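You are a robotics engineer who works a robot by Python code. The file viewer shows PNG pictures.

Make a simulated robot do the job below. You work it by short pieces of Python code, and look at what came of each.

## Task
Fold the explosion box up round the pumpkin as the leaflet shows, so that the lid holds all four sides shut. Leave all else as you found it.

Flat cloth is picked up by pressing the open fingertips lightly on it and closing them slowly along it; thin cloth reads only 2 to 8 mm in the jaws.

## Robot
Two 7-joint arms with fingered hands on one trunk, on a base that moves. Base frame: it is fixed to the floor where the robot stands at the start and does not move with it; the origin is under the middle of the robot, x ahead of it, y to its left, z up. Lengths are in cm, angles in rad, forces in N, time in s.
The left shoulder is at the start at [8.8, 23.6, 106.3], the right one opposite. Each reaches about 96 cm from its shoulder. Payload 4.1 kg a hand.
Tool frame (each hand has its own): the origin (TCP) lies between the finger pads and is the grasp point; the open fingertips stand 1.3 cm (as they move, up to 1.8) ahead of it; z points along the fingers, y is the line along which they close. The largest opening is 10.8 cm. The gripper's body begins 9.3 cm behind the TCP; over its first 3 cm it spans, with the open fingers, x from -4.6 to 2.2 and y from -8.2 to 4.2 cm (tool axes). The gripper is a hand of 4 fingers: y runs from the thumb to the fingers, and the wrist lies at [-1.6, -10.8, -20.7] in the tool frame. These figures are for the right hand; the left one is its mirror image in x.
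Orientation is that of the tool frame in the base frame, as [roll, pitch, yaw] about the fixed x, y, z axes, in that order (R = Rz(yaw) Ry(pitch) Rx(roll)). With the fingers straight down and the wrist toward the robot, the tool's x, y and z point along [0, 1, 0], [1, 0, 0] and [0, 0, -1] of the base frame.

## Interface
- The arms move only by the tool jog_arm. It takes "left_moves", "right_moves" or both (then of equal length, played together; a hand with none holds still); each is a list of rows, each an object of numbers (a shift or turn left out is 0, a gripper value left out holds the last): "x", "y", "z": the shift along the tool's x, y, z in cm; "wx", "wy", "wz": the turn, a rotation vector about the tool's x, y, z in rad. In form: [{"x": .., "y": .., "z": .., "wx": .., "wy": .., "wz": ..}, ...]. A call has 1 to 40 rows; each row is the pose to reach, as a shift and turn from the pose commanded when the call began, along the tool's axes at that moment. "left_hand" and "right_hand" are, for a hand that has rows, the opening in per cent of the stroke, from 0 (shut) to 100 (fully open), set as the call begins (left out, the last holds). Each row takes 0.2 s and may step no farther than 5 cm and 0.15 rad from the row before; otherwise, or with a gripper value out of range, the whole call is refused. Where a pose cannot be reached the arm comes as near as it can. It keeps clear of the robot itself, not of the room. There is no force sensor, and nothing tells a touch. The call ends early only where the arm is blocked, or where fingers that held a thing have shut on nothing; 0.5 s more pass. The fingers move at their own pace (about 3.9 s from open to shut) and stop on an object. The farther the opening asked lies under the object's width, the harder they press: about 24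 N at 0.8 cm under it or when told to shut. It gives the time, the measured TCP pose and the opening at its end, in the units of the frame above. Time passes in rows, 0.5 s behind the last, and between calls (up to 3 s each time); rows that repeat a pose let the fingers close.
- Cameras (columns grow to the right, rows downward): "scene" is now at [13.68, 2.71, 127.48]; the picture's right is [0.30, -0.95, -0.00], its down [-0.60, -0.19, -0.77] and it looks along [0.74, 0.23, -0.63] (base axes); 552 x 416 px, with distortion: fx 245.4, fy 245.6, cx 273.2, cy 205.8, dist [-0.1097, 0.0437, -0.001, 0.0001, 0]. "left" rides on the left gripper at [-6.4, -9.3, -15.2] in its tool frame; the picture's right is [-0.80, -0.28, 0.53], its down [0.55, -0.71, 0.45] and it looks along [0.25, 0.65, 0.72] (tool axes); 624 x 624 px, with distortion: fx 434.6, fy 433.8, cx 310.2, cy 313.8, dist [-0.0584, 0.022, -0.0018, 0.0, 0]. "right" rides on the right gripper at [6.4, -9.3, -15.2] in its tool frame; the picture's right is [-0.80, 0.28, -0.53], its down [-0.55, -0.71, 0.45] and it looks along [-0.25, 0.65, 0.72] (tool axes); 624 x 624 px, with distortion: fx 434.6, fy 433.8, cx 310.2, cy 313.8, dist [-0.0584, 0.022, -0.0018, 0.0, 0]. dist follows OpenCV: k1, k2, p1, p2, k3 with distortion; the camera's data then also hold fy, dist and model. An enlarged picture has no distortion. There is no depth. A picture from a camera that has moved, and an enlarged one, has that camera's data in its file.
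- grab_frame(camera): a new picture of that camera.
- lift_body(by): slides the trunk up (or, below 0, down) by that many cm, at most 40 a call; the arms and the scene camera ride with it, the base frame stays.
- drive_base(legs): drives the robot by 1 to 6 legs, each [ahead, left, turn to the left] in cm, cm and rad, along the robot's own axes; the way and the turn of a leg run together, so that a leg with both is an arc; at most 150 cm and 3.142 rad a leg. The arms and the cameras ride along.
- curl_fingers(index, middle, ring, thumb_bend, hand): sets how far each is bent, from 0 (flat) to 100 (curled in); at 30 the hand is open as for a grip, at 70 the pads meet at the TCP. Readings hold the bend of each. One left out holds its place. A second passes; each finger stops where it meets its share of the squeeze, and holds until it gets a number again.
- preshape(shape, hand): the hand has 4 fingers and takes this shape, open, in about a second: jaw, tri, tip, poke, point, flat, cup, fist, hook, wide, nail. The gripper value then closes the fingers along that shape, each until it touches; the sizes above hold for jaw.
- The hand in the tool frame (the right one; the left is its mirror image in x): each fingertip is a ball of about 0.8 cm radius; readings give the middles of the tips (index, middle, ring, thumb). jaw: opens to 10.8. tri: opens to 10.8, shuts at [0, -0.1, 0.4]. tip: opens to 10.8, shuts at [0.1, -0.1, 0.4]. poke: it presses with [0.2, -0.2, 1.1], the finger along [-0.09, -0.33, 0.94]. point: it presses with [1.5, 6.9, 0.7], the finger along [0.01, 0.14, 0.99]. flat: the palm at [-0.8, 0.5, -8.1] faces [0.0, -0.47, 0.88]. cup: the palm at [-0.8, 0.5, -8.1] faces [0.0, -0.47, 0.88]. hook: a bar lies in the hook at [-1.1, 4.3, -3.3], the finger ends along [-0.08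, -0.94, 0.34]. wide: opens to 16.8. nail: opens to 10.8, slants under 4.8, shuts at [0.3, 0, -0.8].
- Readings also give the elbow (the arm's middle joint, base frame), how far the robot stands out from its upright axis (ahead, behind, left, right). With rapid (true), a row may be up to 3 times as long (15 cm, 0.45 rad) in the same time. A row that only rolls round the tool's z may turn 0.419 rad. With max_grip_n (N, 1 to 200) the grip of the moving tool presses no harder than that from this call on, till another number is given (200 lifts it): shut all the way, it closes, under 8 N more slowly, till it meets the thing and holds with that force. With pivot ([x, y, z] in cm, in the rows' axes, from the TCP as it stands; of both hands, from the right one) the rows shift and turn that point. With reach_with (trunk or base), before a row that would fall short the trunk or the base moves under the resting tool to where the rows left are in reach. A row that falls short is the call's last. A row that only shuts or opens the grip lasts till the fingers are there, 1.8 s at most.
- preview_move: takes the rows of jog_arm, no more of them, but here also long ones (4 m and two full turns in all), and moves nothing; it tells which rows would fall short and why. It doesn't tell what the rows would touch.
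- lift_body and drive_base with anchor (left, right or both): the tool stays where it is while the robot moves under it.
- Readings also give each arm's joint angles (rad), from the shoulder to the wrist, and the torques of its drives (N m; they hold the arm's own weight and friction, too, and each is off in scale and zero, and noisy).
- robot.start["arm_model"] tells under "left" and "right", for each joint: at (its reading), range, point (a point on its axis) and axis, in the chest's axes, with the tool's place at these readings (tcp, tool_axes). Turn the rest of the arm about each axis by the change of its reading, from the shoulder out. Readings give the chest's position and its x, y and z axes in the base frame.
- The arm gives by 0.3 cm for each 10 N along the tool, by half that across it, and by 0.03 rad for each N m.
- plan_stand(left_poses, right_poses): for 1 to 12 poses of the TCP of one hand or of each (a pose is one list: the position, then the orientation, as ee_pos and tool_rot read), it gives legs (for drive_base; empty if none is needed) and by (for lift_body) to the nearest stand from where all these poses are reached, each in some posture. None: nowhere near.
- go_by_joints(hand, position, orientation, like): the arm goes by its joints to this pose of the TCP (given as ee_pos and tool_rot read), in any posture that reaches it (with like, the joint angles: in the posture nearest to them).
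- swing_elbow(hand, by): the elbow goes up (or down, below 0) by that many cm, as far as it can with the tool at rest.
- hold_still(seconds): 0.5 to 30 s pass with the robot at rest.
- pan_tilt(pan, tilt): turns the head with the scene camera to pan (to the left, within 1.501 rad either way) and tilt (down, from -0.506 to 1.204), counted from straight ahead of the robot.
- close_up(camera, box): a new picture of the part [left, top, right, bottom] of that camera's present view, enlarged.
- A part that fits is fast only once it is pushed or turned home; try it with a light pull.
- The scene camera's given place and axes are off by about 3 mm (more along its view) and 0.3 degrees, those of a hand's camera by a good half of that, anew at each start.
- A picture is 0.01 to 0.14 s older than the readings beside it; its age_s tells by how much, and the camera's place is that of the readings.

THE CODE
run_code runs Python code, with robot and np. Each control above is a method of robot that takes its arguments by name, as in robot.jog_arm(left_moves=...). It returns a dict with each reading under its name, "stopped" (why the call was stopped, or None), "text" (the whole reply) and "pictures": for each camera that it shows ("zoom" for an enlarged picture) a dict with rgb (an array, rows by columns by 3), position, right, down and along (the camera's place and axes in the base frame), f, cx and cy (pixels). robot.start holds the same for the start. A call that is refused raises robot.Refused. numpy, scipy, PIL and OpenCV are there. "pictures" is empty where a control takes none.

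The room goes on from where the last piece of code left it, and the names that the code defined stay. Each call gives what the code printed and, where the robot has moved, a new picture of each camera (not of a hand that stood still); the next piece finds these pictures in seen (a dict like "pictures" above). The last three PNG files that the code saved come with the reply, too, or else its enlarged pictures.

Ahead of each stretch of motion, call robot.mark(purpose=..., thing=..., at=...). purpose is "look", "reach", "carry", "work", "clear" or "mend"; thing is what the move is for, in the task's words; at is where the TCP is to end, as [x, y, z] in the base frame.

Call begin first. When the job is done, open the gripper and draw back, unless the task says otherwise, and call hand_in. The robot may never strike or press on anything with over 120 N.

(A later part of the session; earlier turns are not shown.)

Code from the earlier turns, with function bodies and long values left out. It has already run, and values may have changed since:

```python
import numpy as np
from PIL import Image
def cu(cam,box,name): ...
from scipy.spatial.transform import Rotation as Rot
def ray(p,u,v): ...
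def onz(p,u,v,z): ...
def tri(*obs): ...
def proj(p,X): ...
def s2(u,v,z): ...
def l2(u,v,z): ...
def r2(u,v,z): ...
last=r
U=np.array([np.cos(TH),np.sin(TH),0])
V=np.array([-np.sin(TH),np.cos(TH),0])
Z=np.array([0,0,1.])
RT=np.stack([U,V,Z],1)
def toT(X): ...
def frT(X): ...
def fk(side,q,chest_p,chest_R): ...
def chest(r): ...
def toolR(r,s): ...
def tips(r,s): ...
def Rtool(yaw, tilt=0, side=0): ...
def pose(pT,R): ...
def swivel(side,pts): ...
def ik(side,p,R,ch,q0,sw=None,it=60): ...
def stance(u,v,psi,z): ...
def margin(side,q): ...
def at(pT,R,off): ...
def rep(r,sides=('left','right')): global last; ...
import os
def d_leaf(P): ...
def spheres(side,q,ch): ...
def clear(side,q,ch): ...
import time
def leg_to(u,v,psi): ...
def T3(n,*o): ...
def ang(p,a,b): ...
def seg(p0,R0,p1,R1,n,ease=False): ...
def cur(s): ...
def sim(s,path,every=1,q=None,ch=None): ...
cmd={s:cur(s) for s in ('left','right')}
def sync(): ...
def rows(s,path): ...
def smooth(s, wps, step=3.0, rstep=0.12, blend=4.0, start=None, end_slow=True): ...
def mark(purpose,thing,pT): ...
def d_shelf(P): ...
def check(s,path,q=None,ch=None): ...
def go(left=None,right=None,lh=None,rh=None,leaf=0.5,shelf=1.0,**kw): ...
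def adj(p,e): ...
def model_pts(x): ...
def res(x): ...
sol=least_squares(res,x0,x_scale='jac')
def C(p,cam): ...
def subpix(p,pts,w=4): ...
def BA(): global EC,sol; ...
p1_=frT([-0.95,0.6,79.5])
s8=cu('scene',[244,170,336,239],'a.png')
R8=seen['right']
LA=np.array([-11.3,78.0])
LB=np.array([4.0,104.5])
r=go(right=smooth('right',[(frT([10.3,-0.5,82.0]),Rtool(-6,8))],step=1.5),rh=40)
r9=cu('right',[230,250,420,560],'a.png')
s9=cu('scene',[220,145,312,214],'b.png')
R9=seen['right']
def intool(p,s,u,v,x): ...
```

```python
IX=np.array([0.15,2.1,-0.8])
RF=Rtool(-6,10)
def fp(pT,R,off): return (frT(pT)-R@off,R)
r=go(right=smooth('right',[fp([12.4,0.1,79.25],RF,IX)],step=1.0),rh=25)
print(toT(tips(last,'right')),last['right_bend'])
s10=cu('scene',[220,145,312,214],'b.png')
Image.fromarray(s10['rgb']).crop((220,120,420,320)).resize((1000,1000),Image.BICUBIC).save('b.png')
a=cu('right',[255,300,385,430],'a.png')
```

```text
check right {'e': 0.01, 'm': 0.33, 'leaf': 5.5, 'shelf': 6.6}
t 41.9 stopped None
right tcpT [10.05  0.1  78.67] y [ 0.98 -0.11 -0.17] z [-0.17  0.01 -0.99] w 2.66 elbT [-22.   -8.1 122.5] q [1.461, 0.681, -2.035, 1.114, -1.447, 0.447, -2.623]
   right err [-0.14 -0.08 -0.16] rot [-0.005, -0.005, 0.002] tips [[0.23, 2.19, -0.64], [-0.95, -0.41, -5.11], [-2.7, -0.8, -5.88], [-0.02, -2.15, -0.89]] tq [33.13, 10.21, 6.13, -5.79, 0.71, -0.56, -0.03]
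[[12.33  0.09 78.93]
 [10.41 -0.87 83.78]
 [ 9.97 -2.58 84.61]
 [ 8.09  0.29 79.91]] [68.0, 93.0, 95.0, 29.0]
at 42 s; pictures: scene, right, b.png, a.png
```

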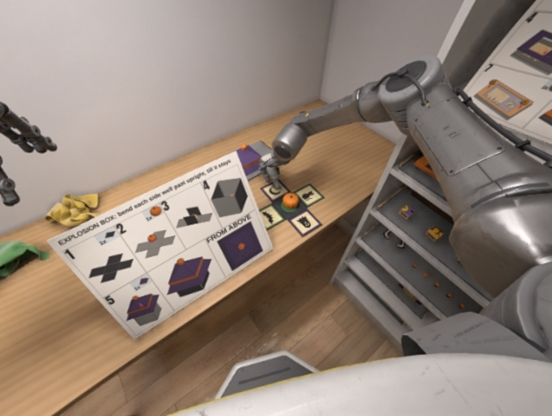

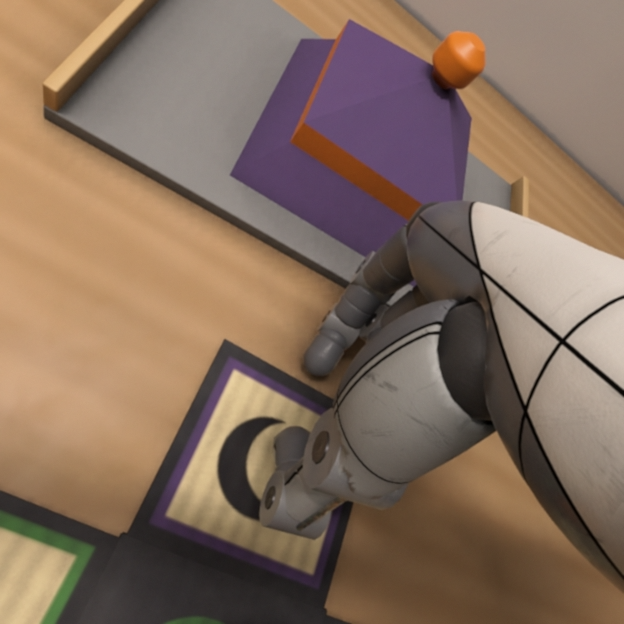

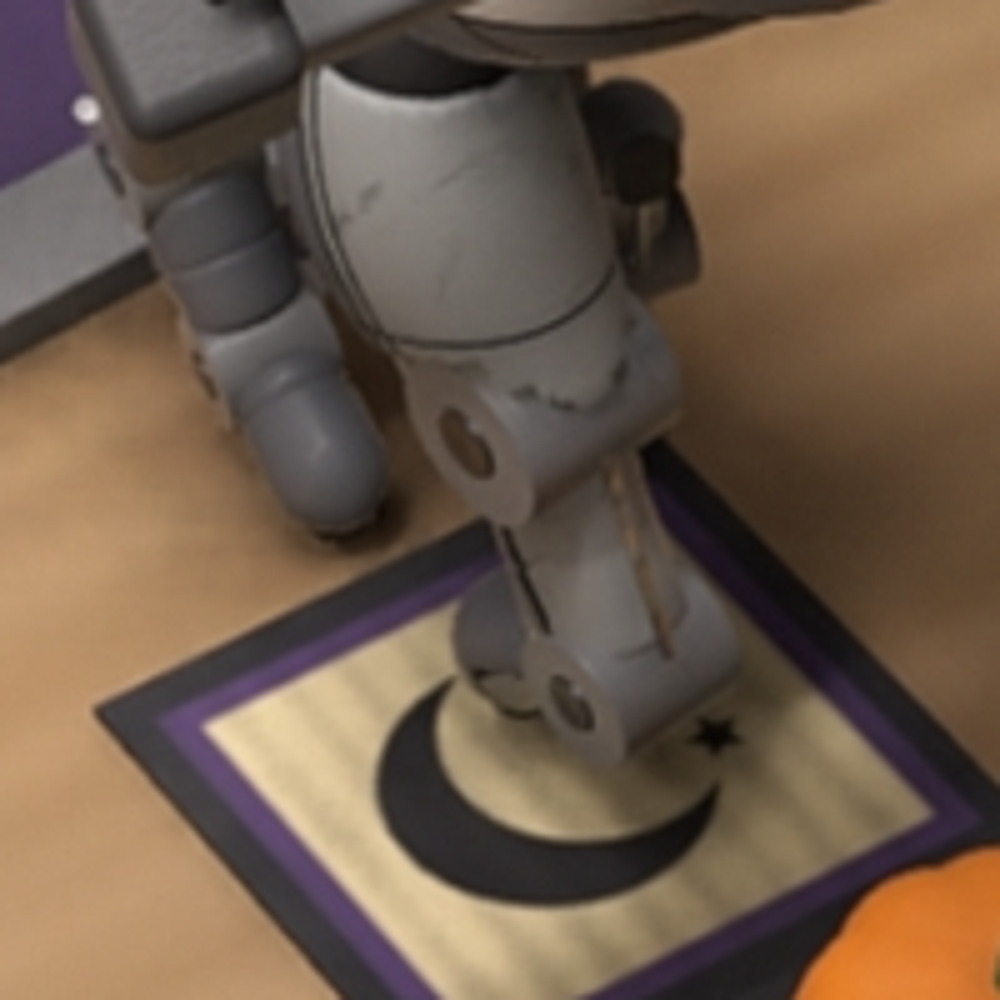

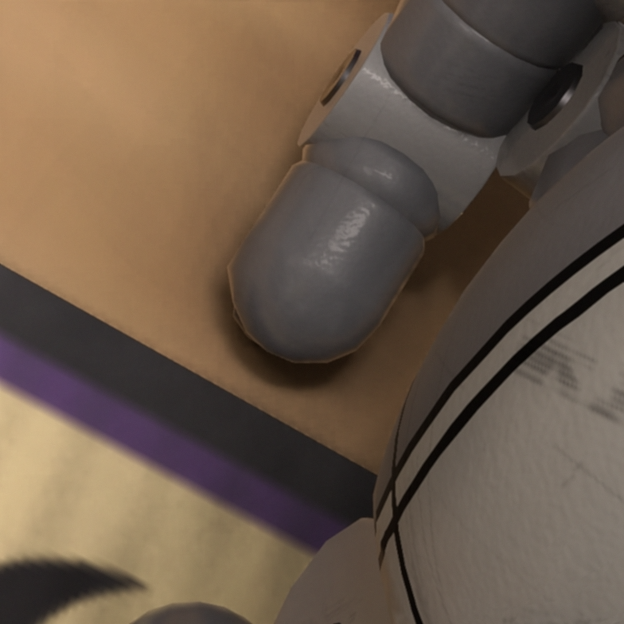

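```python
mark('work','far side of the box',[8,0.2,78.6])
r=go(right=[fp([12.3,0.1,79.08],RF,IX),fp([12.1,0.1,78.95],RF,IX)])
print(toT(tips(last,'right'))[[0,3]],last['right_bend'])
def shots():
    global sZ,rZ
    sZ=cu('scene',[220,145,312,214],'b.png')
    b=Image.fromarray(sZ['rgb']).crop((220,120,420,320)).resize((624,624),Image.BICUBIC)
    rZ=cu('right',[255,300,385,430],'a.png')
    im=Image.new('RGB',(1248,624));im.paste(b,(0,0));im.paste(Image.fromarray(rZ['rgb']),(624,0));im.save('a.png');os.remove('b.png')
shots()
```

```text
check right {'e': 0.02, 'm': 0.34, 'leaf': 5.6, 'shelf': 7.4}
t 42.9 stopped None
right tcpT [ 9.8   0.32 78.46] y [ 0.98 -0.1  -0.17] z [-0.17  0.02 -0.98] w 2.67 elbT [-22.3  -8.1 122.2] q [1.456, 0.684, -2.033, 1.117, -1.447, 0.445, -2.623]
   right err [-0.09  0.14 -0.07] rot [0.001, 0.0, 0.001] tips [[0.15, 2.11, -0.8], [-0.95, -0.41, -5.11], [-2.7, -0.8, -5.88], [-0.02, -2.15, -0.89]] tq [31.15, 11.63, 5.28, -3.96, 0.46, -0.06, 0.14]
[[12.02  0.23 78.88]
 [ 7.85  0.5  79.71]] [69.0, 93.0, 95.0, 29.0]
at 43 s; pictures: scene, a.png
```

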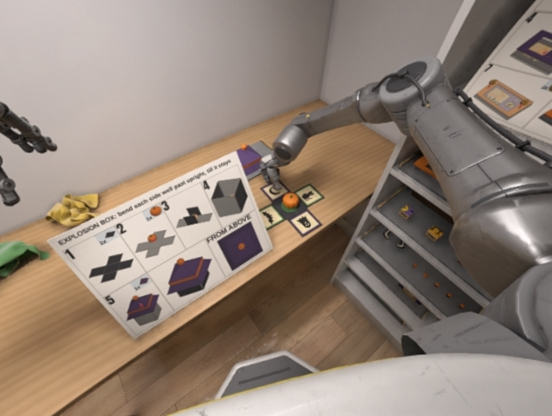

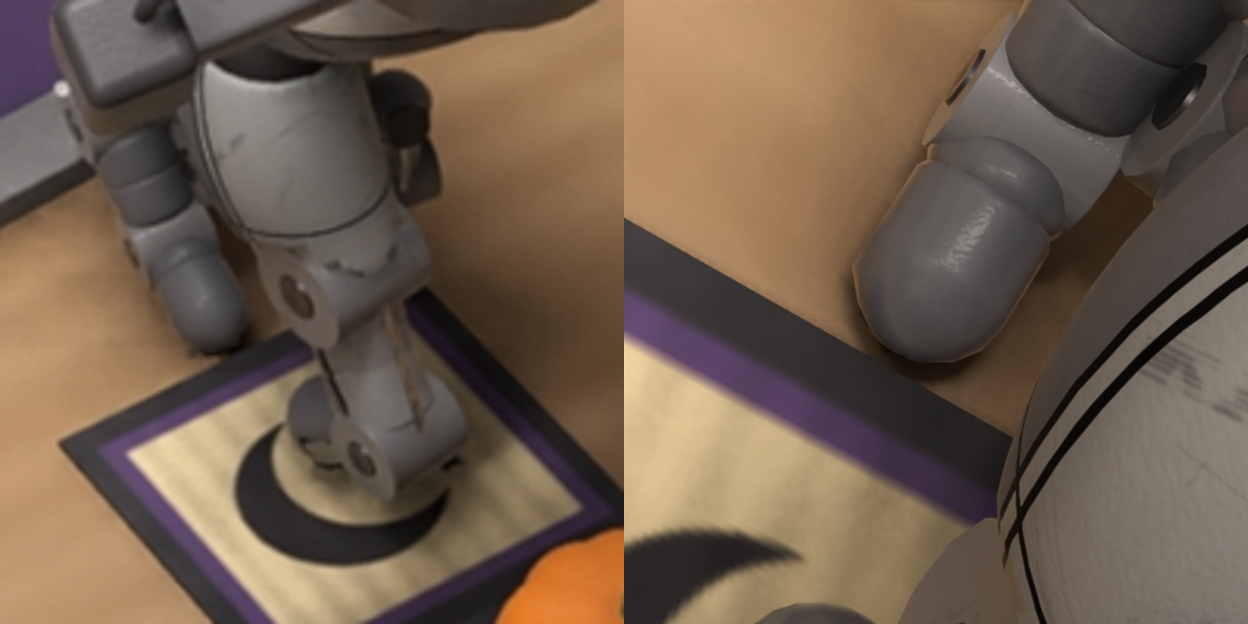

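```python
print(toT(onz(C(sZ,'scene'),285.7,232.8,78.0)),proj(C(sZ,'scene'),tips(last,'right'))[0],(208/3.12+220,313/3.12+120))
r=go(right=[fp([u,0.1,78.82],RF,IX) for u in (11.9,11.6,11.3,11.0,10.7)])
print(toT(tips(last,'right'))[[0,3]],last['right_bend'])
shots()
```

```text
[11.76  0.51 78.  ] [286.47 218.18] (286.6666666666667, 220.32051282051282)
check right {'e': 0.01, 'm': 0.36, 'leaf': 5.1, 'shelf': 6.9}
t 44.2 stopped None
right tcpT [ 8.7   0.17 78.26] y [ 0.98 -0.11 -0.17] z [-0.17  0.02 -0.99] w 2.69 elbT [-22.5  -8.7 123.1] q [1.471, 0.702, -2.058, 1.166, -1.489, 0.424, -2.564]
   right err [ 0.21 -0.01 -0.14] rot [-0.002, 0.002, 0.004] tips [[0.08, 2.09, -0.8], [-0.95, -0.41, -5.11], [-2.7, -0.8, -5.88], [-0.02, -2.15, -0.89]] tq [28.25, 10.15, 4.42, -2.87, 0.48, 0.4, -0.13]
[[10.89  0.01 78.69]
 [ 6.74  0.37 79.51]] [70.0, 93.0, 95.0, 29.0]
at 44 s; pictures: scene, right, a.png
```

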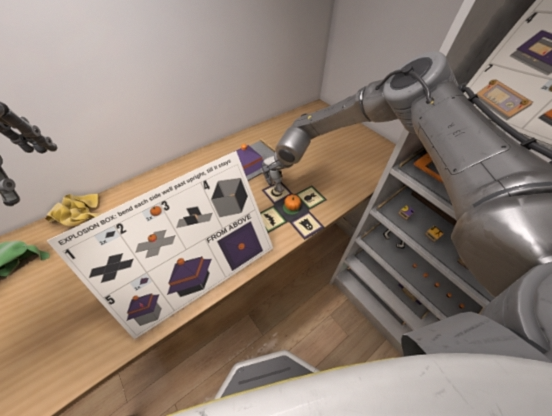

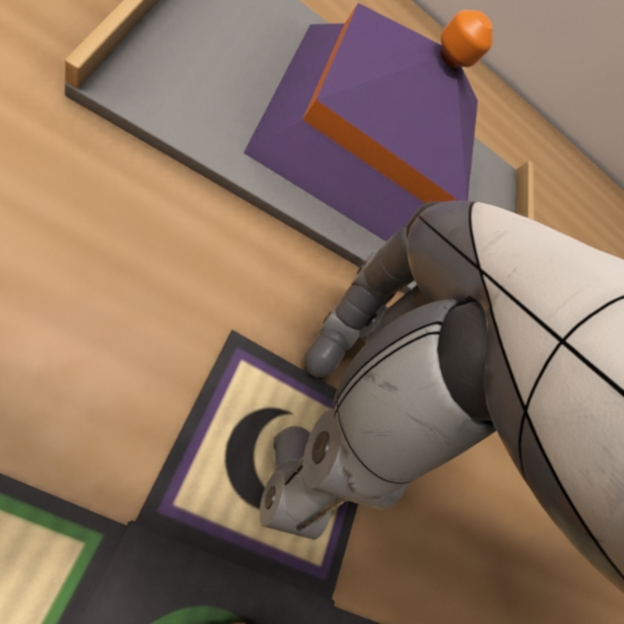

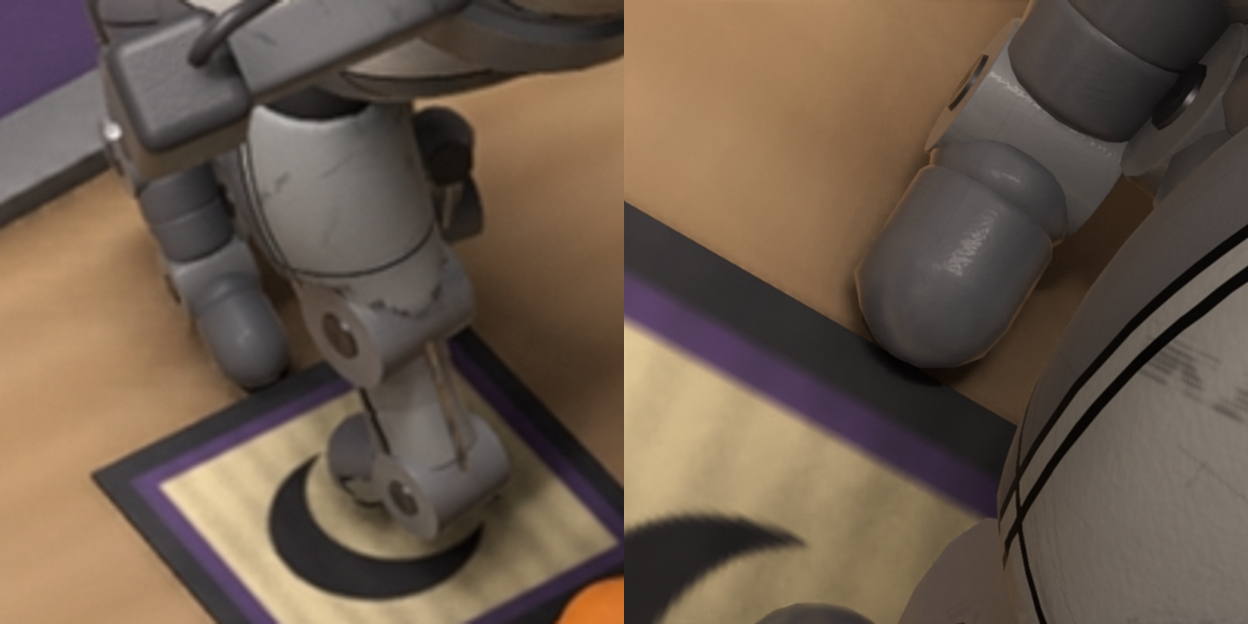

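```python
LFL=8.1
pts=[(10.45,79.0)]
for ph,s in ((1.5,0.5),(4,0.75),(8,1.0),(13,1.2),(19,1.4),(26,1.6),(33,1.75),(40,1.9),(46,2.0)):
    a=np.deg2rad(ph);pts.append((10.7-s-LFL*(1-np.cos(a)),79.03+LFL*np.sin(a)))
mark('work','far side of the box',[4,0.2,84.4])
r=go(right=[fp([u,0.1+0.04*(10.7-u),z],RF,IX) for u,z in pts])
print(toT(tips(last,'right'))[[0,3]],last['right_bend'])
s11=cu('scene',[235,155,345,238],'b.png')
r11=cu('right',[255,300,385,430],'a.png')
```

```text
check right {'e': 0.02, 'm': 0.43, 'leaf': 4.5, 'shelf': 5.0}
t 46.6 stopped None
right tcpT [ 3.96  0.4  84.5 ] y [ 0.98 -0.11 -0.17] z [-0.17  0.02 -0.98] w 2.59 elbT [-24.9 -10.6 130.5] q [1.646, 0.831, -2.147, 1.449, -1.62, 0.433, -2.344]
   right err [-0.06  0.03  0.07] rot [-0.001, 0.001, 0.004] tips [[0.12, 2.09, -0.76], [-0.95, -0.41, -5.11], [-2.7, -0.8, -5.88], [-0.02, -2.15, -0.89]] tq [30.73, 8.27, 6.51, -4.96, 0.54, -0.22, -0.12]
[[ 6.15  0.28 84.89]
 [ 2.01  0.59 85.75]] [68.0, 93.0, 95.0, 29.0]
at 47 s; pictures: scene, right, b.png, a.png
```

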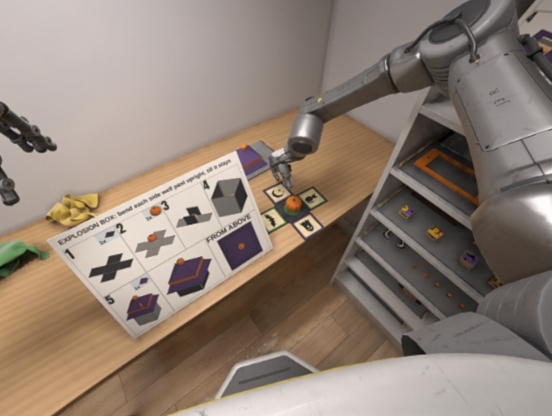

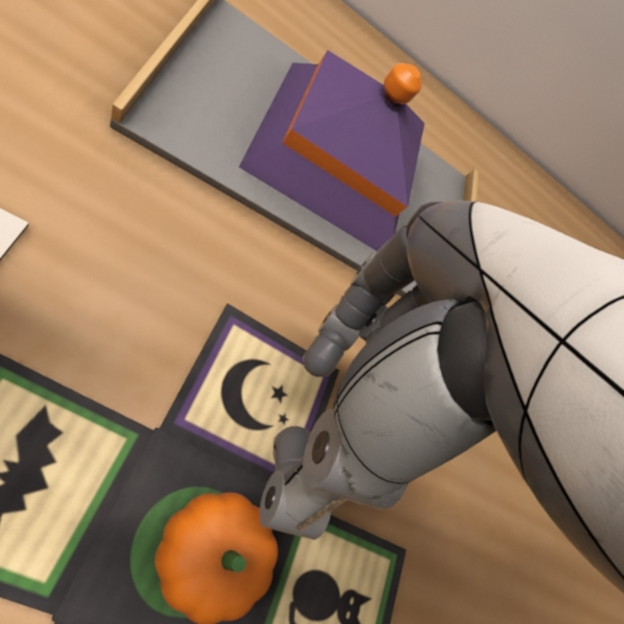

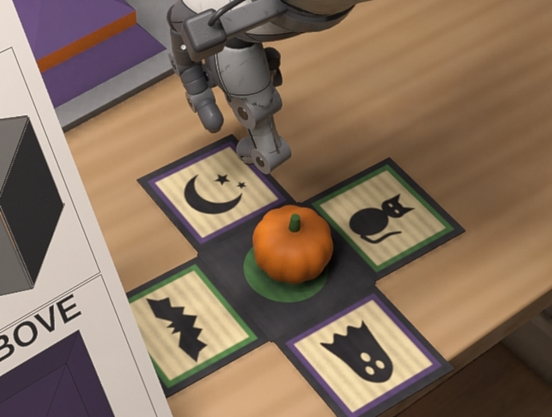

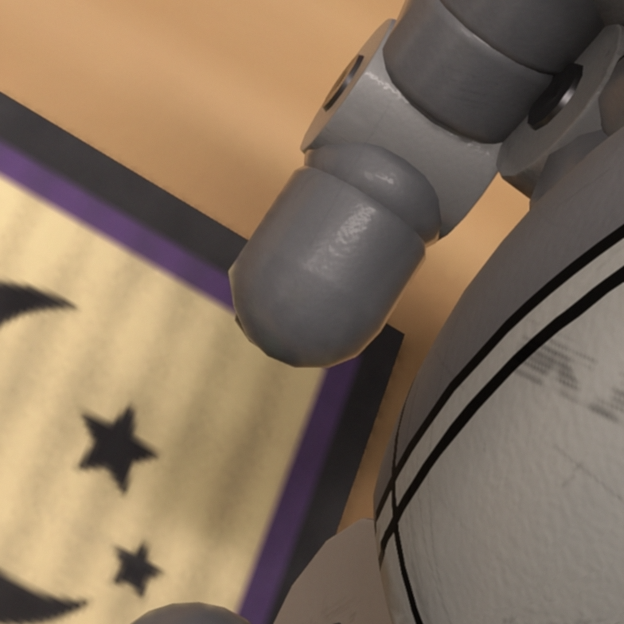

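```python
R11=seen['right'];S11=seen['scene']
ZT=77.9;ZC=78.02
sc=C(s11,'scene')
cs={'moL':(136,181),'moR':(234,134),'catF':(388,158),'catN':(466,230),'ghR':(454,368)}
for n,q in cs.items(): print(n,toT(onz(sc,*q,ZC)))
print('R',toT(onz(C(R11,'right'),228,303,ZC)),toT(onz(C(r11,'right'),404,333,ZC)),toT(onz(C(R11,'right'),406,549,ZC)))
T3('stem',(sc,294.5,217),(C(R11,'right'),239,564));print('disc',toT(onz(sc,286,269,ZC)))
e=cu('scene',[262,200,372,283],'a.png');sE=e
Image.fromarray(e['rgb']).resize((1104,832),Image.BICUBIC).save('a.png')
FD={'left':np.array([-0.01,0.14,0.99]),'right':np.array([0.01,0.14,0.99])}
PB={'left':np.array([-1.5,6.8,-0.1]),'right':np.array([1.5,6.8,-0.1])}
def Rpoint(a,p,rho):
    a,p,rho=np.deg2rad([a,p,rho])
    d=np.cos(p)*(np.cos(a)*U+np.sin(a)*V)-np.sin(p)*Z
    up=Z-d*(Z@d);up/=np.linalg.norm(up)
    y=Rot.from_rotvec(d*rho).apply(up)
    return np.stack([np.cross(y,d),y,d],1)@Rot.from_rotvec([0.14,0,0]).as_matrix()
print(RT.T@Rpoint(0,0,90),RT.T@Rpoint(0,0,90)@FD['left'])
TP=[[-15.6,10,77],[-13,0,85],[-23,0,77],[-15.6,-10,77]]
t0=time.time()
for st in [(-49.5,42.5,-22.8,122),(-60,38,-22.8,116),(-62,34,-30,112)]:
    ch=stance(*st);print(st)
    for p_ in (10,30):
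        for rho in (0,45,90,120):
            R=Rpoint(0,p_,rho);o=[]
            for sw in (-30,0,30):
                q=np.array([1.4,0,-1.7,1.4,-2.4,1.6,-1.0]);m=9;em=0
                for tp in TP:
                    q,e,pts=ik('left',*fp(tp,R,PB['left']),ch,q,np.deg2rad(sw),it=25);m=min(m,margin('left',q));em=max(em,e)
                o.append((float(round(em,1)),float(round(m,2))))
            print('  ',p_,rho,o,q)
print(time.time()-t0)
```

```text
moL [ 9.85  4.22 78.02]
moR [ 9.32 -4.21 78.02]
catF [  0.79 -11.63  78.02]
catN [ -7.39 -11.34  78.02]
ghR [-15.    -2.69  78.02]
R [ 9.87  4.01 78.02] [ 9.39 -4.19 78.02] [  0.74 -11.88  78.02]
stem [-2.45  0.24 82.99] [0.08, 0.08]
disc [-2.59  0.74 78.02]
[[ 0.    0.14  0.99]
 [ 0.   -0.99  0.14]
 [ 1.    0.   -0.  ]] [ 1.   -0.   -0.01]
(-49.5, 42.5, -22.8, 122)
   10 0 [(77.4, 0.03), (68.8, 0.03), (64.9, 0.03)] [ 0.74 -0.37 -1.73  0.11 -2.83  1.98 -0.67]
   10 45 [(50.7, 0.03), (46.7, 0.03), (41.2, 0.03)] [ 0.95 -0.37 -2.35  0.5  -2.83  1.9  -1.72]
   10 90 [(35.9, 0.03), (22.4, 0.03), (20.5, 0.03)] [ 1.34 -0.37 -2.02  0.88 -2.83  1.63 -2.44]
   10 120 [(32.9, 0.03), (19.7, 0.03), (17.2, 0.03)] [ 1.48 -0.37 -1.86  0.84 -2.69  1.46 -2.97]
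   30 0 [(50.2, 0.03), (57.1, 0.03), (55.7, 0.03)] [ 1.07 -0.37 -1.01  0.08 -2.83  1.83 -0.77]
   30 45 [(36.7, 0.03), (28.4, 0.03), (27.4, 0.03)] [ 1.24 -0.37 -2.08  0.72 -2.83  1.71 -1.62]
   30 90 [(24.2, 0.03), (10.6, 0.03), (8.4, 0.03)] [ 1.5  -0.37 -1.87  1.   -2.69  1.38 -2.36]
   30 120 [(23.0, 0.03), (9.2, 0.03), (5.3, 0.03)] [ 1.6  -0.37 -1.78  0.9  -2.37  1.17 -2.97]
(-60, 38, -22.8, 116)
   10 0 [(61.6, 0.03), (42.0, 0.03), (55.4, 0.03)] [ 1.36 -0.37 -0.59  0.08 -2.83  1.79 -0.82]
   10 45 [(54.1, 0.03), (35.2, 0.03), (20.7, 0.03)] [ 1.22 -0.37 -2.08  0.81 -2.83  1.85 -1.72]
   10 90 [(34.6, 0.03), (23.8, 0.03), (9.0, 0.03)] [ 1.48 -0.29 -1.89  1.22 -2.83  1.63 -2.46]
   10 120 [(32.3, 0.03), (15.1, 0.03), (2.2, 0.03)] [ 1.59 -0.26 -1.78  1.17 -2.69  1.45 -2.97]
   30 0 [(42.8, 0.03), (40.0, 0.03), (32.8, 0.03)] [ 1.11 -0.37 -1.79  0.35 -2.83  1.81 -1.04]
   30 45 [(38.6, 0.03), (22.2, 0.03), (6.1, 0.03)] [ 1.41 -0.37 -1.93  1.03 -2.83  1.69 -1.63]
   30 90 [(21.2, 0.03), (12.0, 0.03), (1.6, 0.03)] [ 1.59 -0.15 -1.79  1.32 -2.71  1.39 -2.39]
   30 120 [(24.9, 0.03), (11.9, 0.03), (2.9, 0.03)] [ 1.67 -0.11 -1.73  1.19 -2.37  1.16 -2.97]
(-62, 34, -30, 112)
   10 0 [(65.6, 0.03), (38.3, 0.03), (28.4, 0.03)] [ 1.03 -0.37 -1.87  0.37 -2.83  1.98 -1.03]
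   10 45 [(54.9, 0.03), (40.2, 0.03), (24.1, 0.03)] [ 1.35 -0.23 -2.02  1.26 -2.83  1.98 -1.68]
   10 90 [(34.1, 0.03), (26.3, 0.03), (12.8, 0.03)] [ 1.53 -0.02 -1.87  1.57 -2.83  1.81 -2.42]
   10 120 [(29.5, 0.03), (12.8, 0.03), (0.0, 0.04)] [ 1.63  0.02 -1.77  1.52 -2.66  1.61 -2.96]
   30 0 [(49.3, 0.03), (26.5, 0.03), (13.7, 0.03)] [ 1.32 -0.37 -1.9   0.77 -2.83  1.96 -0.97]
   30 45 [(38.7, 0.03), (25.8, 0.03), (12.1, 0.03)] [ 1.48 -0.12 -1.89  1.42 -2.83  1.89 -1.55]
   30 90 [(19.7, 0.03), (11.8, 0.03), (2.2, 0.03)] [ 1.61  0.13 -1.78  1.64 -2.69  1.53 -2.32]
   30 120 [(24.2, 0.03), (10.7, 0.03), (0.0, 0.04)] [ 1.69  0.18 -1.72  1.52 -2.38  1.28 -2.97]
5.4185450077056885
at 47 s; pictures: a.png
```

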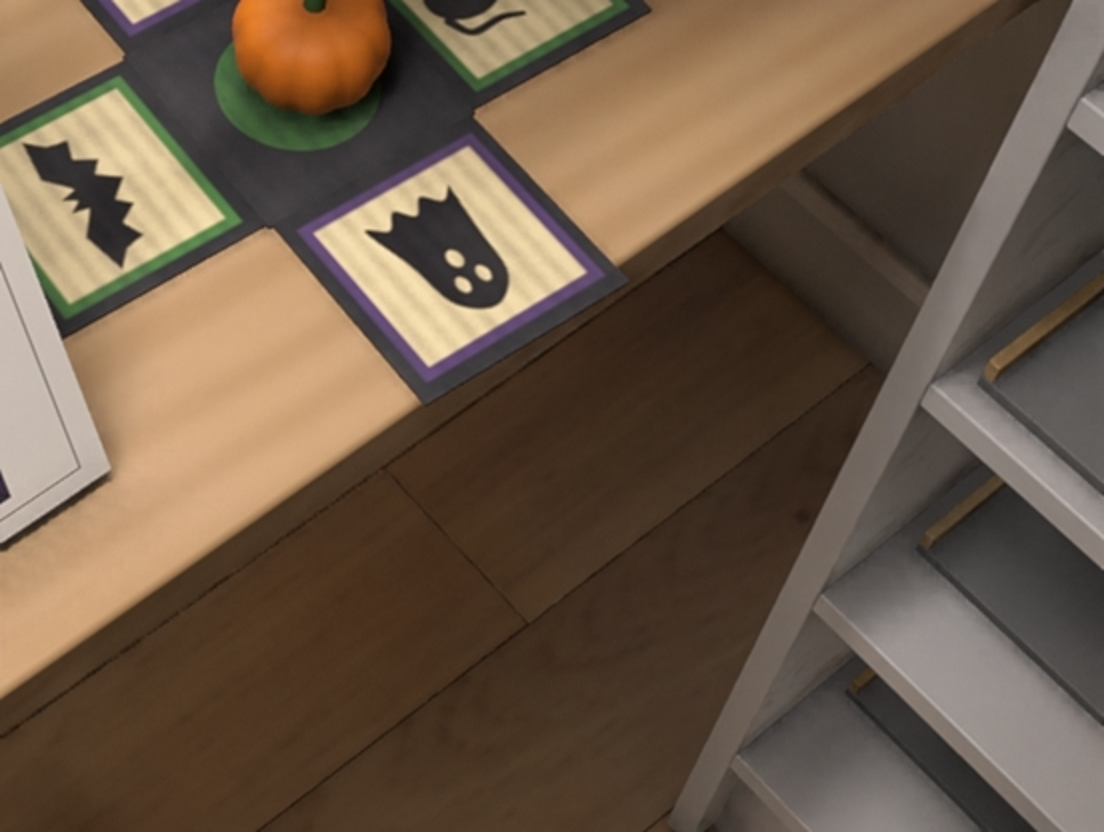

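```python
sc=C(sE,'scene')
print('edge',[toT(onz(sc,u/2,v/2,ZT)) for u,v in [(0,698),(400,420),(620,272),(1000,25)]])
print('leaflet corner',toT(onz(sc,111/2,475/2,ZT)),'ghost',toT(onz(sc,428/2,404/2,ZC)),toT(onz(sc,628/2,281/2,ZC)))
for st in [(-49.5,42.5,-22.8,122),(-60,40,-22.8,118),(-62,38,-30,116)]:
    ch=stance(*st);print(st)
    for p_ in (10,30):
        for rho in (30,60,90,120):
            R=Rpoint(0,p_,rho);o=[]
            for sw in (-50,-20,10):
                q=np.array([0.0,0.8,-0.5,1.8,-1.4,0.3,-1.0]);m=9;em=0;cl=99
                for tp in TP:
                    q,e,pts=ik('right',*fp(tp,R,PB['right']),ch,q,np.deg2rad(sw),it=25);m=min(m,margin('right',q));em=max(em,e);cl=min(cl,clear('right',q,ch)[1])
                o.append((float(round(em,1)),float(round(m,2)),cl))
            print('  ',p_,rho,o,q)
    for yaw in (-90,-60,-30,0,30,60,90):
        q,e,pts=ik('left',frT([-3,0,79]),Rtool(yaw),ch,[1.3,.3,-1.6,1.5,-2.4,1,-1.3],np.deg2rad(25),it=30)
        print('   L',yaw,round(e,1),round(margin('left',q),2),clear('left',q,ch),q)
```

```text
edge [array([-14.37,  21.49,  77.9 ]), array([-14.4 ,   6.48,  77.9 ]), array([-14.55,  -2.75,  77.9 ]), array([-15.11, -20.58,  77.9 ])]
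leaflet corner [-10.59  14.71  77.9 ] ghost [-14.54   5.47  78.02] [-15.    -2.64  78.02]
(-49.5, 42.5, -22.8, 122)
   10 30 [(44.9, 0.03, 0.6), (63.0, 0.03, 2.9), (62.4, 0.03, 0.5)] [-0.02  0.78 -0.79  1.13 -2.19 -1.14 -2.67]
   10 60 [(51.2, 0.03, 8.1), (56.1, 0.03, -0.4), (55.9, 0.03, -1.0)] [ 0.46  1.09 -1.59  2.48 -2.83  1.69  0.17]
   10 90 [(45.6, 0.03, 8.6), (54.5, 0.03, 0.5), (46.1, 0.03, -0.3)] [ 0.17  1.17 -1.19  2.48 -2.83  1.59  0.01]
   10 120 [(38.5, 0.03, 6.2), (41.7, 0.03, 1.4), (37.8, 0.03, -1.1)] [ 0.21  1.19 -1.07  2.44 -2.83  1.29  0.46]
   30 30 [(60.2, 0.03, -0.7), (39.6, 0.03, 8.2), (56.6, 0.03, -1.3)] [-0.23  1.16 -0.61  2.32 -2.83  0.74 -0.91]
   30 60 [(45.9, 0.03, 3.7), (54.9, 0.03, 2.6), (47.0, 0.03, -2.1)] [-0.04  1.19 -0.85  2.42 -2.83  1.12 -0.6 ]
   30 90 [(36.5, 0.03, 7.2), (37.2, 0.03, 0.7), (32.8, 0.03, -1.4)] [ 0.28  1.18 -1.11  2.39 -2.83  1.37 -0.15]
   30 120 [(24.6, 0.03, 10.3), (21.3, 0.03, 1.7), (19.8, 0.03, -2.6)] [ 0.43  1.18 -1.1   2.28 -2.83  1.27  0.24]
   L -90 15.6 0.03 (-1.7, 23.2) [ 1.49  0.12 -1.98  0.96 -0.99  0.31 -2.97]
   L -60 0.0 0.5 (2.8, 23.2) [ 1.5   0.1  -1.76  1.09 -2.08  0.64 -2.11]
   L -30 0.0 0.38 (6.9, 19.6) [ 1.52 -0.02 -1.73  1.04 -2.19  1.01 -1.56]
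   L 0 0.0 0.21 (9.6, 14.1) [ 1.52 -0.19 -1.73  0.77 -2.07  1.28 -1.27]
   L 30 6.1 0.03 (8.2, 16.8) [ 1.4  -0.37 -1.17  0.23 -2.54  1.54 -1.2 ]
   L 60 17.8 0.03 (9.4, 18.9) [ 1.5  -0.37  0.03  0.06 -2.83  1.67 -0.91]
   L 90 18.7 0.03 (8.4, 19.5) [ 1.47 -0.37  0.07  0.06 -2.83  1.78 -0.46]
(-60, 40, -22.8, 118)
   10 30 [(57.6, 0.03, 4.4), (62.8, 0.03, -2.4), (65.8, 0.03, -4.5)] [ 0.14  1.21 -1.05  2.48 -2.83  1.39 -1.06]
   10 60 [(55.9, 0.03, 0.3), (52.3, 0.03, -1.1), (51.3, 0.03, -4.3)] [ 0.46  1.13 -1.38  2.48 -2.83  1.62 -0.43]
   10 90 [(46.4, 0.03, 3.1), (43.3, 0.03, -0.8), (37.7, 0.03, -4.0)] [ 0.67  1.03 -1.5   2.39 -2.83  1.67  0.14]
   10 120 [(34.0, 0.03, 9.0), (31.0, 0.03, -0.7), (26.6, 0.03, -4.5)] [ 0.73  1.05 -1.4   2.27 -2.83  1.43  0.58]
   30 30 [(38.3, 0.03, 8.9), (44.3, 0.03, -0.8), (48.3, 0.03, -5.4)] [ 0.29  1.19 -1.04  2.33 -2.83  1.02 -0.91]
   30 60 [(40.1, 0.03, 7.1), (40.3, 0.03, -1.2), (38.4, 0.03, -4.8)] [ 0.55  1.12 -1.31  2.35 -2.83  1.4  -0.51]
   30 90 [(33.4, 0.03, 9.3), (28.5, 0.03, -0.4), (22.7, 0.03, -4.3)] [ 0.75  1.03 -1.4   2.23 -2.83  1.48 -0.03]
   30 120 [(21.3, 0.03, 10.0), (13.8, 0.03, -0.2), (8.0, 0.03, -4.7)] [ 0.84  1.04 -1.32  2.12 -2.83  1.34  0.31]
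   L -90 34.5 0.03 (-2.1, 25.0) [ 1.5   0.19 -2.08  0.76 -0.35  0.46 -2.97]
   L -60 0.0 0.46 (3.4, 23.2) [ 1.51  0.23 -1.77  0.96 -1.73  0.53 -2.54]
   L -30 0.0 0.54 (6.9, 19.6) [ 1.53  0.14 -1.7   0.98 -2.08  0.91 -1.81]
   L 0 0.0 0.38 (9.6, 14.1) [ 1.54 -0.02 -1.68  0.75 -2.06  1.21 -1.46]
   L 30 2.6 0.03 (9.6, 11.4) [ 1.42 -0.32 -0.75  0.21 -2.83  1.5  -1.4 ]
   L 60 22.1 0.03 (15.3, 12.6) [ 1.55 -0.34  0.1   0.06 -2.83  1.69 -1.08]
   L 90 22.8 0.03 (12.2, 16.1) [ 1.52 -0.29  0.12  0.06 -2.83  1.81 -0.61]
(-62, 38, -30, 116)
   10 30 [(62.3, 0.03, 6.3), (62.7, 0.03, -3.4), (60.8, 0.03, -6.1)] [ 0.51  1.13 -1.35  2.48 -2.83  1.3  -0.94]
   10 60 [(52.1, 0.03, 3.3), (53.1, 0.03, -3.1), (48.0, 0.03, -5.8)] [ 0.78  0.96 -1.62  2.43 -2.83  1.66 -0.39]
   10 90 [(44.5, 0.03, 5.0), (41.2, 0.03, -1.6), (33.2, 0.03, -4.1)] [ 0.92  0.83 -1.67  2.25 -2.83  1.69  0.2 ]
   10 120 [(32.1, 0.03, 7.8), (27.6, 0.03, -1.3), (21.1, 0.03, -4.8)] [ 0.96  0.86 -1.54  2.16 -2.83  1.44  0.61]
   30 30 [(36.7, 0.03, 8.4), (41.7, 0.03, -1.8), (44.4, 0.03, -6.7)] [ 0.66  1.08 -1.36  2.29 -2.83  1.13 -0.9 ]
   30 60 [(38.4, 0.03, 7.6), (36.7, 0.03, -2.3), (34.3, 0.03, -5.8)] [ 0.84  0.94 -1.53  2.25 -2.83  1.45 -0.46]
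   30 90 [(31.7, 0.03, 7.9), (25.7, 0.03, -1.2), (17.4, 0.03, -4.5)] [ 0.97  0.84 -1.54  2.12 -2.83  1.48 -0.01]
   30 120 [(20.3, 0.03, 8.5), (10.7, 0.03, -1.5), (3.3, 0.03, -4.9)] [ 1.06  0.85 -1.44  2.02 -2.83  1.34  0.31]
   L -90 28.4 0.03 (-1.9, 24.5) [ 1.48  0.48 -1.96  1.01 -0.65  0.41 -2.97]
   L -60 0.0 0.6 (3.2, 23.2) [ 1.49  0.49 -1.73  1.18 -1.86  0.58 -2.4 ]
   L -30 0.0 0.73 (6.9, 19.6) [ 1.51  0.4  -1.68  1.21 -2.14  0.96 -1.72]
   L 0 0.0 0.65 (9.6, 14.1) [ 1.53  0.25 -1.68  1.03 -2.07  1.27 -1.34]
   L 30 0.0 0.47 (9.3, 11.8) [ 1.53  0.07 -1.68  0.68 -1.92  1.5  -1.11]
   L 60 15.5 0.03 (12.6, 10.2) [ 1.46 -0.19 -0.26  0.12 -2.83  1.76 -1.08]
   L 90 18.3 0.03 (14.0, 13.5) [ 1.5  -0.15  0.14  0.06 -2.83  1.88 -0.66]
at 47 s; pictures: none, as the robot has not moved
```

```python
def d_leaf(P):
    P=np.atleast_2d(P);uz=P[:,[0,2]];d=LB-LA
    t=np.clip((uz-LA)@d/(d@d),0,1);dd=np.linalg.norm(uz-(LA+t[:,None]*d),axis=1)
    dv=np.maximum(0,np.maximum(14.6-P[:,1],P[:,1]-58))
    return np.hypot(dd,dv)
LA=np.array([-10.8,78.0]);LB=np.array([4.2,104.5])
TL=np.array([0.08,-2.9,-0.9])
def arms(ql,qr,ch):
    a=spheres('left',ql,ch);b=spheres('right',qr,ch)
    D=np.linalg.norm(a[:,None,:3]-b[None,:,:3],axis=2)-a[:,None,3]-b[None,:,3];return round(float(D.min()),1)
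v0=-2.0
TPl=[[-15.8,v0+11,76.5],[-15,v0+2.5,85],[-15,v0-2.5,85],[-15.8,v0-11,76.5],[-23.3,v0,76.5]]
PR={'s0':(frT([0,0.6,78.5]),Rtool(-3)),'s1':(frT([-6,-2.5,78.5]),Rtool(-45)),'s2':(frT([-12,v0-2.7,78.5]),Rtool(-91)),'hold':(frT([-2,v0,79]),Rtool(-90,15)),'pin':(frT([-14.5,v0-4.5,85]),Rtool(-91,10)),'pin1':(frT([-11,v0-4.6,85]),Rtool(-45,10)),'pin2':(frT([-8,v0-2,85]),Rtool(0,10)),'back':(frT([3,v0-2,85]),Rtool(0,10))}
def best(s,p,R,ch,q0,sws):
    o=[]
    for sw in sws:
        q,e,pts=ik(s,p,R,ch,q0,np.deg2rad(sw),it=30);o.append((float(round(e,1)),float(round(margin(s,q),2)),clear(s,q,ch)[1]))
    return o,q
for st in [(-62,36,-25,114),(-66,36,-22,110),(-62,40,-28,112)]:
    ch=stance(*st);print(st)
    QR={}
    for n,(p,R) in PR.items():
        o,QR[n]=best('right',p,R,ch,last['right_joint angles'],(25,45));print('  R',n,o)
    for yaw,side in ((-15,0),(-30,0),(-15,-20),(-30,-20),(-15,20)):
        R=Rtool(yaw,-30,side);o=[]
        for sw in (15,35,50):
            q=np.array([1.5,0,-1.7,1.3,-2.4,1.7,-1.0]);m=9;em=0;cl=99;ca=99;cb=99
            for tp in TPl:
                q,e,pts=ik('left',*fp(tp,R,TL),ch,q,np.deg2rad(sw),it=30);m=min(m,margin('left',q));em=max(em,e);cl=min(cl,*clear('left',q,ch));ca=min(ca,arms(q,QR['hold'],ch))
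                if tp[1]>v0: cb=min(cb,arms(q,QR['pin2'],ch))
            o.append((float(round(em,1)),float(round(m,2)),cl,ca,cb))
        print('  L',yaw,side,o,q)
```

```text
(-62, 36, -25, 114)
  R s0 [(0.0, 0.7, 0.3), (0.0, 0.48, 4.3)]
  R s1 [(0.0, 0.65, 0.3), (0.0, 0.52, 4.8)]
  R s2 [(0.0, 0.44, 2.1), (0.0, 0.47, 6.7)]
  R hold [(0.0, 0.67, 6.4), (0.0, 0.42, 9.7)]
  R pin [(0.0, 0.55, -2.4), (0.0, 0.43, 2.3)]
  R pin1 [(0.0, 0.87, -4.2), (0.0, 0.44, 0.4)]
  R pin2 [(0.0, 0.39, -4.3), (0.0, 0.33, 0.0)]
  R back [(0.0, 0.05, 2.2), (4.8, 0.03, 5.3)]
  L -15 0 [(2.3, 0.03, 4.5, 3.9, 1.5), (0.0, 0.11, 4.4, 3.9, 1.5), (0.0, 0.05, 4.4, 3.9, 1.5)] [ 1.82 -0.25 -2.02  1.36 -2.28  1.54 -0.7 ]
  L -30 0 [(7.9, 0.03, 5.2, 3.8, 1.8), (1.2, 0.03, 5.3, 3.6, 1.5), (0.0, 0.13, 5.5, 3.6, 1.5)] [ 1.81 -0.15 -2.01  1.53 -2.52  1.46 -0.73]
  L -15 -20 [(7.7, 0.03, 4.3, 3.5, 3.2), (0.0, 0.04, 3.8, 3.4, 2.8), (0.0, 0.15, 3.8, 3.4, 2.8)] [ 1.79 -0.18 -2.04  1.51 -2.45  1.55 -0.29]
  L -30 -20 [(12.9, 0.03, 4.0, 3.3, 4.4), (8.2, 0.03, 2.8, 2.3, 2.8), (4.4, 0.03, 2.5, 2.3, 2.8)] [ 1.76 -0.08 -2.04  1.66 -2.71  1.45 -0.35]
  L -15 20 [(8.2, 0.03, 2.7, 5.0, 0.6), (8.3, 0.03, 3.3, 2.1, 0.6), (10.7, 0.03, 3.8, 0.1, 0.6)] [ 1.82 -0.34 -2.02  1.15 -2.16  1.59 -1.13]
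(-66, 36, -22, 110)
  R s0 [(0.0, 0.57, 1.4), (0.0, 0.43, 5.3)]
  R s1 [(0.0, 0.74, 1.1), (0.0, 0.51, 5.7)]
  R s2 [(0.0, 0.42, 3.0), (0.0, 0.47, 7.5)]
  R hold [(0.0, 0.63, 8.0), (0.0, 0.41, 11.1)]
  R pin [(0.0, 0.51, -1.3), (0.0, 0.41, 3.4)]
  R pin1 [(0.0, 0.86, -3.1), (0.0, 0.41, 1.5)]
  R pin2 [(0.0, 0.3, -3.0), (0.0, 0.17, 1.2)]
  R back [(2.6, 0.03, 4.2), (7.7, 0.03, 7.0)]
  L -15 0 [(1.7, 0.03, 4.5, 3.6, 1.5), (0.0, 0.12, 4.4, 3.6, 1.5), (0.0, 0.07, 4.4, 3.4, 1.5)] [ 1.88 -0.17 -1.96  1.37 -2.3   1.49 -0.79]
  L -30 0 [(5.9, 0.03, 5.3, 3.4, 1.5), (0.3, 0.03, 5.5, 3.4, 1.5), (0.0, 0.13, 5.5, 3.4, 1.5)] [ 1.86 -0.08 -1.96  1.54 -2.53  1.38 -0.82]
  L -15 -20 [(6.3, 0.03, 4.2, 3.4, 2.8), (0.0, 0.05, 3.8, 3.4, 2.8), (0.0, 0.18, 3.8, 3.4, 2.8)] [ 1.85 -0.1  -1.98  1.53 -2.47  1.48 -0.38]
  L -30 -20 [(10.1, 0.03, 3.6, 2.7, 3.5), (6.7, 0.03, 2.8, 2.3, 2.8), (3.9, 0.03, 2.5, 2.3, 2.8)] [ 1.82  0.   -1.99  1.66 -2.72  1.35 -0.43]
  L -15 20 [(9.5, 0.03, 2.7, 4.1, 0.6), (8.1, 0.03, 3.7, 1.9, 0.6), (10.2, 0.03, 4.1, 0.3, 0.6)] [ 1.87 -0.27 -1.96  1.17 -2.19  1.54 -1.22]
(-62, 40, -28, 112)
  R s0 [(0.0, 0.48, 3.5), (0.0, 0.42, 7.1)]
  R s1 [(0.0, 0.7, 2.9), (0.0, 0.52, 7.2)]
  R s2 [(0.0, 0.47, 4.6), (0.0, 0.48, 8.9)]
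  R hold [(0.0, 0.67, 9.7), (0.0, 0.41, 12.7)]
  R pin [(0.0, 0.56, 0.7), (0.0, 0.43, 5.2)]
  R pin1 [(0.0, 0.86, -0.8), (0.0, 0.43, 3.5)]
  R pin2 [(0.0, 0.2, -0.6), (0.0, 0.04, 3.3)]
  R back [(5.4, 0.03, 6.3), (11.1, 0.03, 9.0)]
  L -15 0 [(3.1, 0.03, 4.5, 3.8, 1.5), (0.0, 0.08, 4.4, 3.6, 1.5), (0.2, 0.03, 4.5, 2.9, 1.5)] [ 1.84 -0.23 -1.99  1.27 -2.24  1.52 -0.78]
  L -30 0 [(5.6, 0.03, 5.1, 3.6, 1.5), (0.0, 0.07, 5.5, 3.6, 1.5), (0.0, 0.16, 5.5, 3.6, 1.5)] [ 1.83 -0.14 -1.99  1.45 -2.46  1.42 -0.79]
  L -15 -20 [(5.4, 0.03, 4.0, 3.4, 2.8), (0.0, 0.11, 3.8, 3.4, 2.8), (0.0, 0.15, 3.8, 3.4, 2.8)] [ 1.82 -0.16 -2.01  1.44 -2.4   1.52 -0.35]
  L -30 -20 [(10.4, 0.03, 3.4, 2.8, 3.8), (5.3, 0.03, 2.6, 2.3, 2.8), (1.3, 0.03, 2.7, 2.3, 2.8)] [ 1.79 -0.06 -2.01  1.59 -2.65  1.41 -0.39]
  L -15 20 [(21.3, 0.03, 1.3, 0.6, 0.6), (19.6, 0.03, 1.9, 1.0, 0.6), (17.2, 0.03, 3.0, -0.3, 0.6)] [ 1.82 -0.33 -2.    1.04 -2.14  1.57 -1.21]
at 47 s; pictures: none, as the robot has not moved
```

```python
from scipy.optimize import minimize
WQ={}
def score(x,verb=False):
    ch=stance(*x[:4]);R=Rtool(x[4],-30,x[5]);o=[]
    for n in ('s0','s2','hold','pin','pin1','pin2'):
        q,e,pts=ik('right',*PR[n],ch,WQ.get(n,last['right_joint angles']),np.deg2rad(42),it=20)
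        if e<0.1:WQ[n]=q
        o.append((n,margin('right',q)-e/30,(clear('right',q,ch)[1]-1)/10))
    for i,tp in enumerate(TPl):
        q,e,pts=ik('left',*fp(tp,R,TL),ch,WQ.get(i,[1.7,-.1,-1.9,1.4,-2.4,1.6,-0.8]),np.deg2rad(38),it=20)
        if e<0.1:WQ[i]=q
        o.append((i,margin('left',q)-e/30,(min(clear('left',q,ch)))/10))
    if verb: print([(n,round(float(a),2),round(float(b),2)) for n,a,b in o])
    v=np.array([[a,b] for n,a,b in o]).ravel();return np.log(np.exp(-v*25).sum())/25
x0=np.array([-66,40,-26,110,-20,-5.])
t0=time.time()
rs=minimize(score,x0,method='Nelder-Mead',options=dict(maxfev=220,initial_simplex=np.vstack([x0,x0+np.diag([-4,4,5,-5,-6,-6])])))
print(rs.x,rs.fun,time.time()-t0);score(rs.x,True);print(WQ)
```

```text
[-63.08  39.75 -24.44 109.68 -23.22  -5.96] -0.06492342938133723 4.819868326187134
[('s0', 0.48, 0.48), ('s2', 0.52, 0.66), ('hold', 0.47, 1.03), ('pin', 0.46, 0.31), ('pin1', 0.46, 0.14), ('pin2', 0.09, 0.13), (0, 0.16, 0.5), (1, 0.34, 1.27), (2, 0.37, 1.6), (3, 0.16, 0.75), (4, 0.31, 1.66)]
{'s0': array([ 1.7 ,  0.69, -2.08,  1.26, -1.51,  0.39, -2.47]), 's2': array([ 1.74,  0.65, -2.04,  1.43, -1.71,  1.34, -0.83]), 'hold': array([ 1.72,  0.51, -2.09,  0.97, -1.31,  1.18, -1.26]), 'pin': array([ 1.88,  0.84, -2.1 ,  1.53, -1.52,  1.22, -1.  ]), 'pin1': array([ 1.87,  0.91, -2.11,  1.54, -1.61,  0.86, -1.74]), 0: array([ 1.68,  0.22, -1.88,  1.8 , -2.7 ,  1.57, -0.77]), 1: array([ 1.83,  0.17, -1.75,  1.59, -2.52,  1.44, -0.96]), 2: array([ 1.83,  0.07, -1.74,  1.38, -2.5 ,  1.37, -1.03]), 3: array([ 1.66, -0.24, -1.76,  0.81, -2.56,  1.18, -1.16]), 4: array([ 1.75, -0.09, -1.82,  1.45, -2.55,  1.53, -0.83]), 'pin2': array([ 1.85,  0.89, -2.2 ,  1.44, -1.1 ,  0.51, -2.91])}
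at 47 s; pictures: none, as the robot has not moved
```

```python
q=np.array(last['right_joint angles']);ok=True
for a in np.linspace(0,1,5):
    ch=stance(-49.5+a*(-63+49.5),42.5+a*(40-42.5),-22.8-1.2*a,122.3)
    q,e,pts=ik('right',*cur('right'),ch,q);c=clear('right',q,ch);print(round(e,2),round(margin('right',q),2),c,round(np.rad2deg(swivel('right',pts))))
    ok&=(c[1]>2 and e<0.5)
for z in (118,114,110):
    ch=stance(-63,40,-24,z)
    q,e,pts=ik('right',*cur('right'),ch,q);c=clear('right',q,ch);print(round(e,2),round(margin('right',q),2),c,round(np.rad2deg(swivel('right',pts))),q)
    ok&=(c[1]>2 and e<0.5)
print(ok)
mark('reach','box',[0,0.6,79])
r=robot.preshape(shape='wide',hand='right');rep(r,('right',));print(r['right_fingertips'])
r=go(right=smooth('right',[(frT([0.5,0.6,83]),Rtool(-4))],step=1.5),rh=78,shelf=2)
r=robot.drive_base(legs=[leg_to(-63,40,-24)],anchor='right');rep(r);sync()
print(toT(r['chest position']),clear('right',last['right_joint angles'],chest(last)),toT(tips(last,'left')),d_leaf(toT(tips(last,'left'))-[0,0,12]))
```

```text
0.01 0.42 (5.5, 5.2) 44
0.0 0.47 (5.5, 5.7) 41
0.0 0.38 (5.5, 6.5) 38
0.0 0.26 (5.5, 7.7) 34
0.01 0.12 (5.5, 9.5) 29
0.0 0.15 (5.5, 8.8) 30 [ 1.55  0.55 -1.92  0.89 -1.23  0.67 -2.85]
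0.0 0.16 (5.5, 8.3) 30 [ 1.61  0.59 -1.91  0.93 -1.22  0.72 -2.84]
0.0 0.16 (5.5, 8.0) 30 [ 1.66  0.62 -1.9   0.96 -1.21  0.77 -2.84]
True
t 47.5 stopped None
right tcpT [ 3.94  0.43 84.48] y [ 0.98 -0.11 -0.17] z [-0.17  0.02 -0.98] w 15.63 elbT [-24.9 -10.6 130.5] q [1.646, 0.831, -2.147, 1.449, -1.616, 0.436, -2.347]
[[0.81, 9.0, -1.8], [-1.07, 8.39, -1.54], [-2.76, 8.5, -1.79], [-0.89, -8.6, -1.21]]
check right {'e': 0.02, 'm': 0.39, 'leaf': 5.8, 'shelf': 2.2}
t 49.2 stopped None
right tcpT [ 0.46  0.78 82.95] y [ 1.   -0.07 -0.  ] z [-0. -0. -1.] w 13.21 elbT [-28.7 -13.9 127.9] q [1.529, 0.955, -1.97, 1.716, -2.349, 0.524, -1.794]
   right err [-0.04  0.18 -0.05] rot [0.003, -0.001, -0.002] tips [[0.84, 7.34, -0.29], [-0.94, 7.33, -0.33], [-2.63, 7.29, -0.6], [-0.94, -7.43, -0.4]] tq [29.12, 9.68, 6.75, -2.67, 0.14, -0.06, -0.08]
t 52.8 stopped None
left tcpT [ -5.58  46.44 116.98] y [ 0.91 -0.4  -0.  ] z [-0. -0. -1.] w 10.77 elbT [-16.8  83.9 126.9] q [0.979, 1.44, -0.375, 2.155, -1.754, 1.607, -2.239]
right tcpT [ 0.81  1.   82.81] y [ 1.   -0.07 -0.  ] z [-0. -0. -1.] w 13.01 elbT [-33.4  -8.5 126.4] q [1.59, 0.611, -2.1, 1.183, -1.695, 0.332, -2.292]
[-62.36  39.77 122.23] (8.1, 7.1) [[ -0.31  43.12 116.64]
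 [  0.43  44.81 116.62]
 [  1.14  46.47 117.01]
 [-10.86  49.54 116.77]] [ 4.    3.34  2.92 13.24]
at 53 s; pictures: scene, right, left
```

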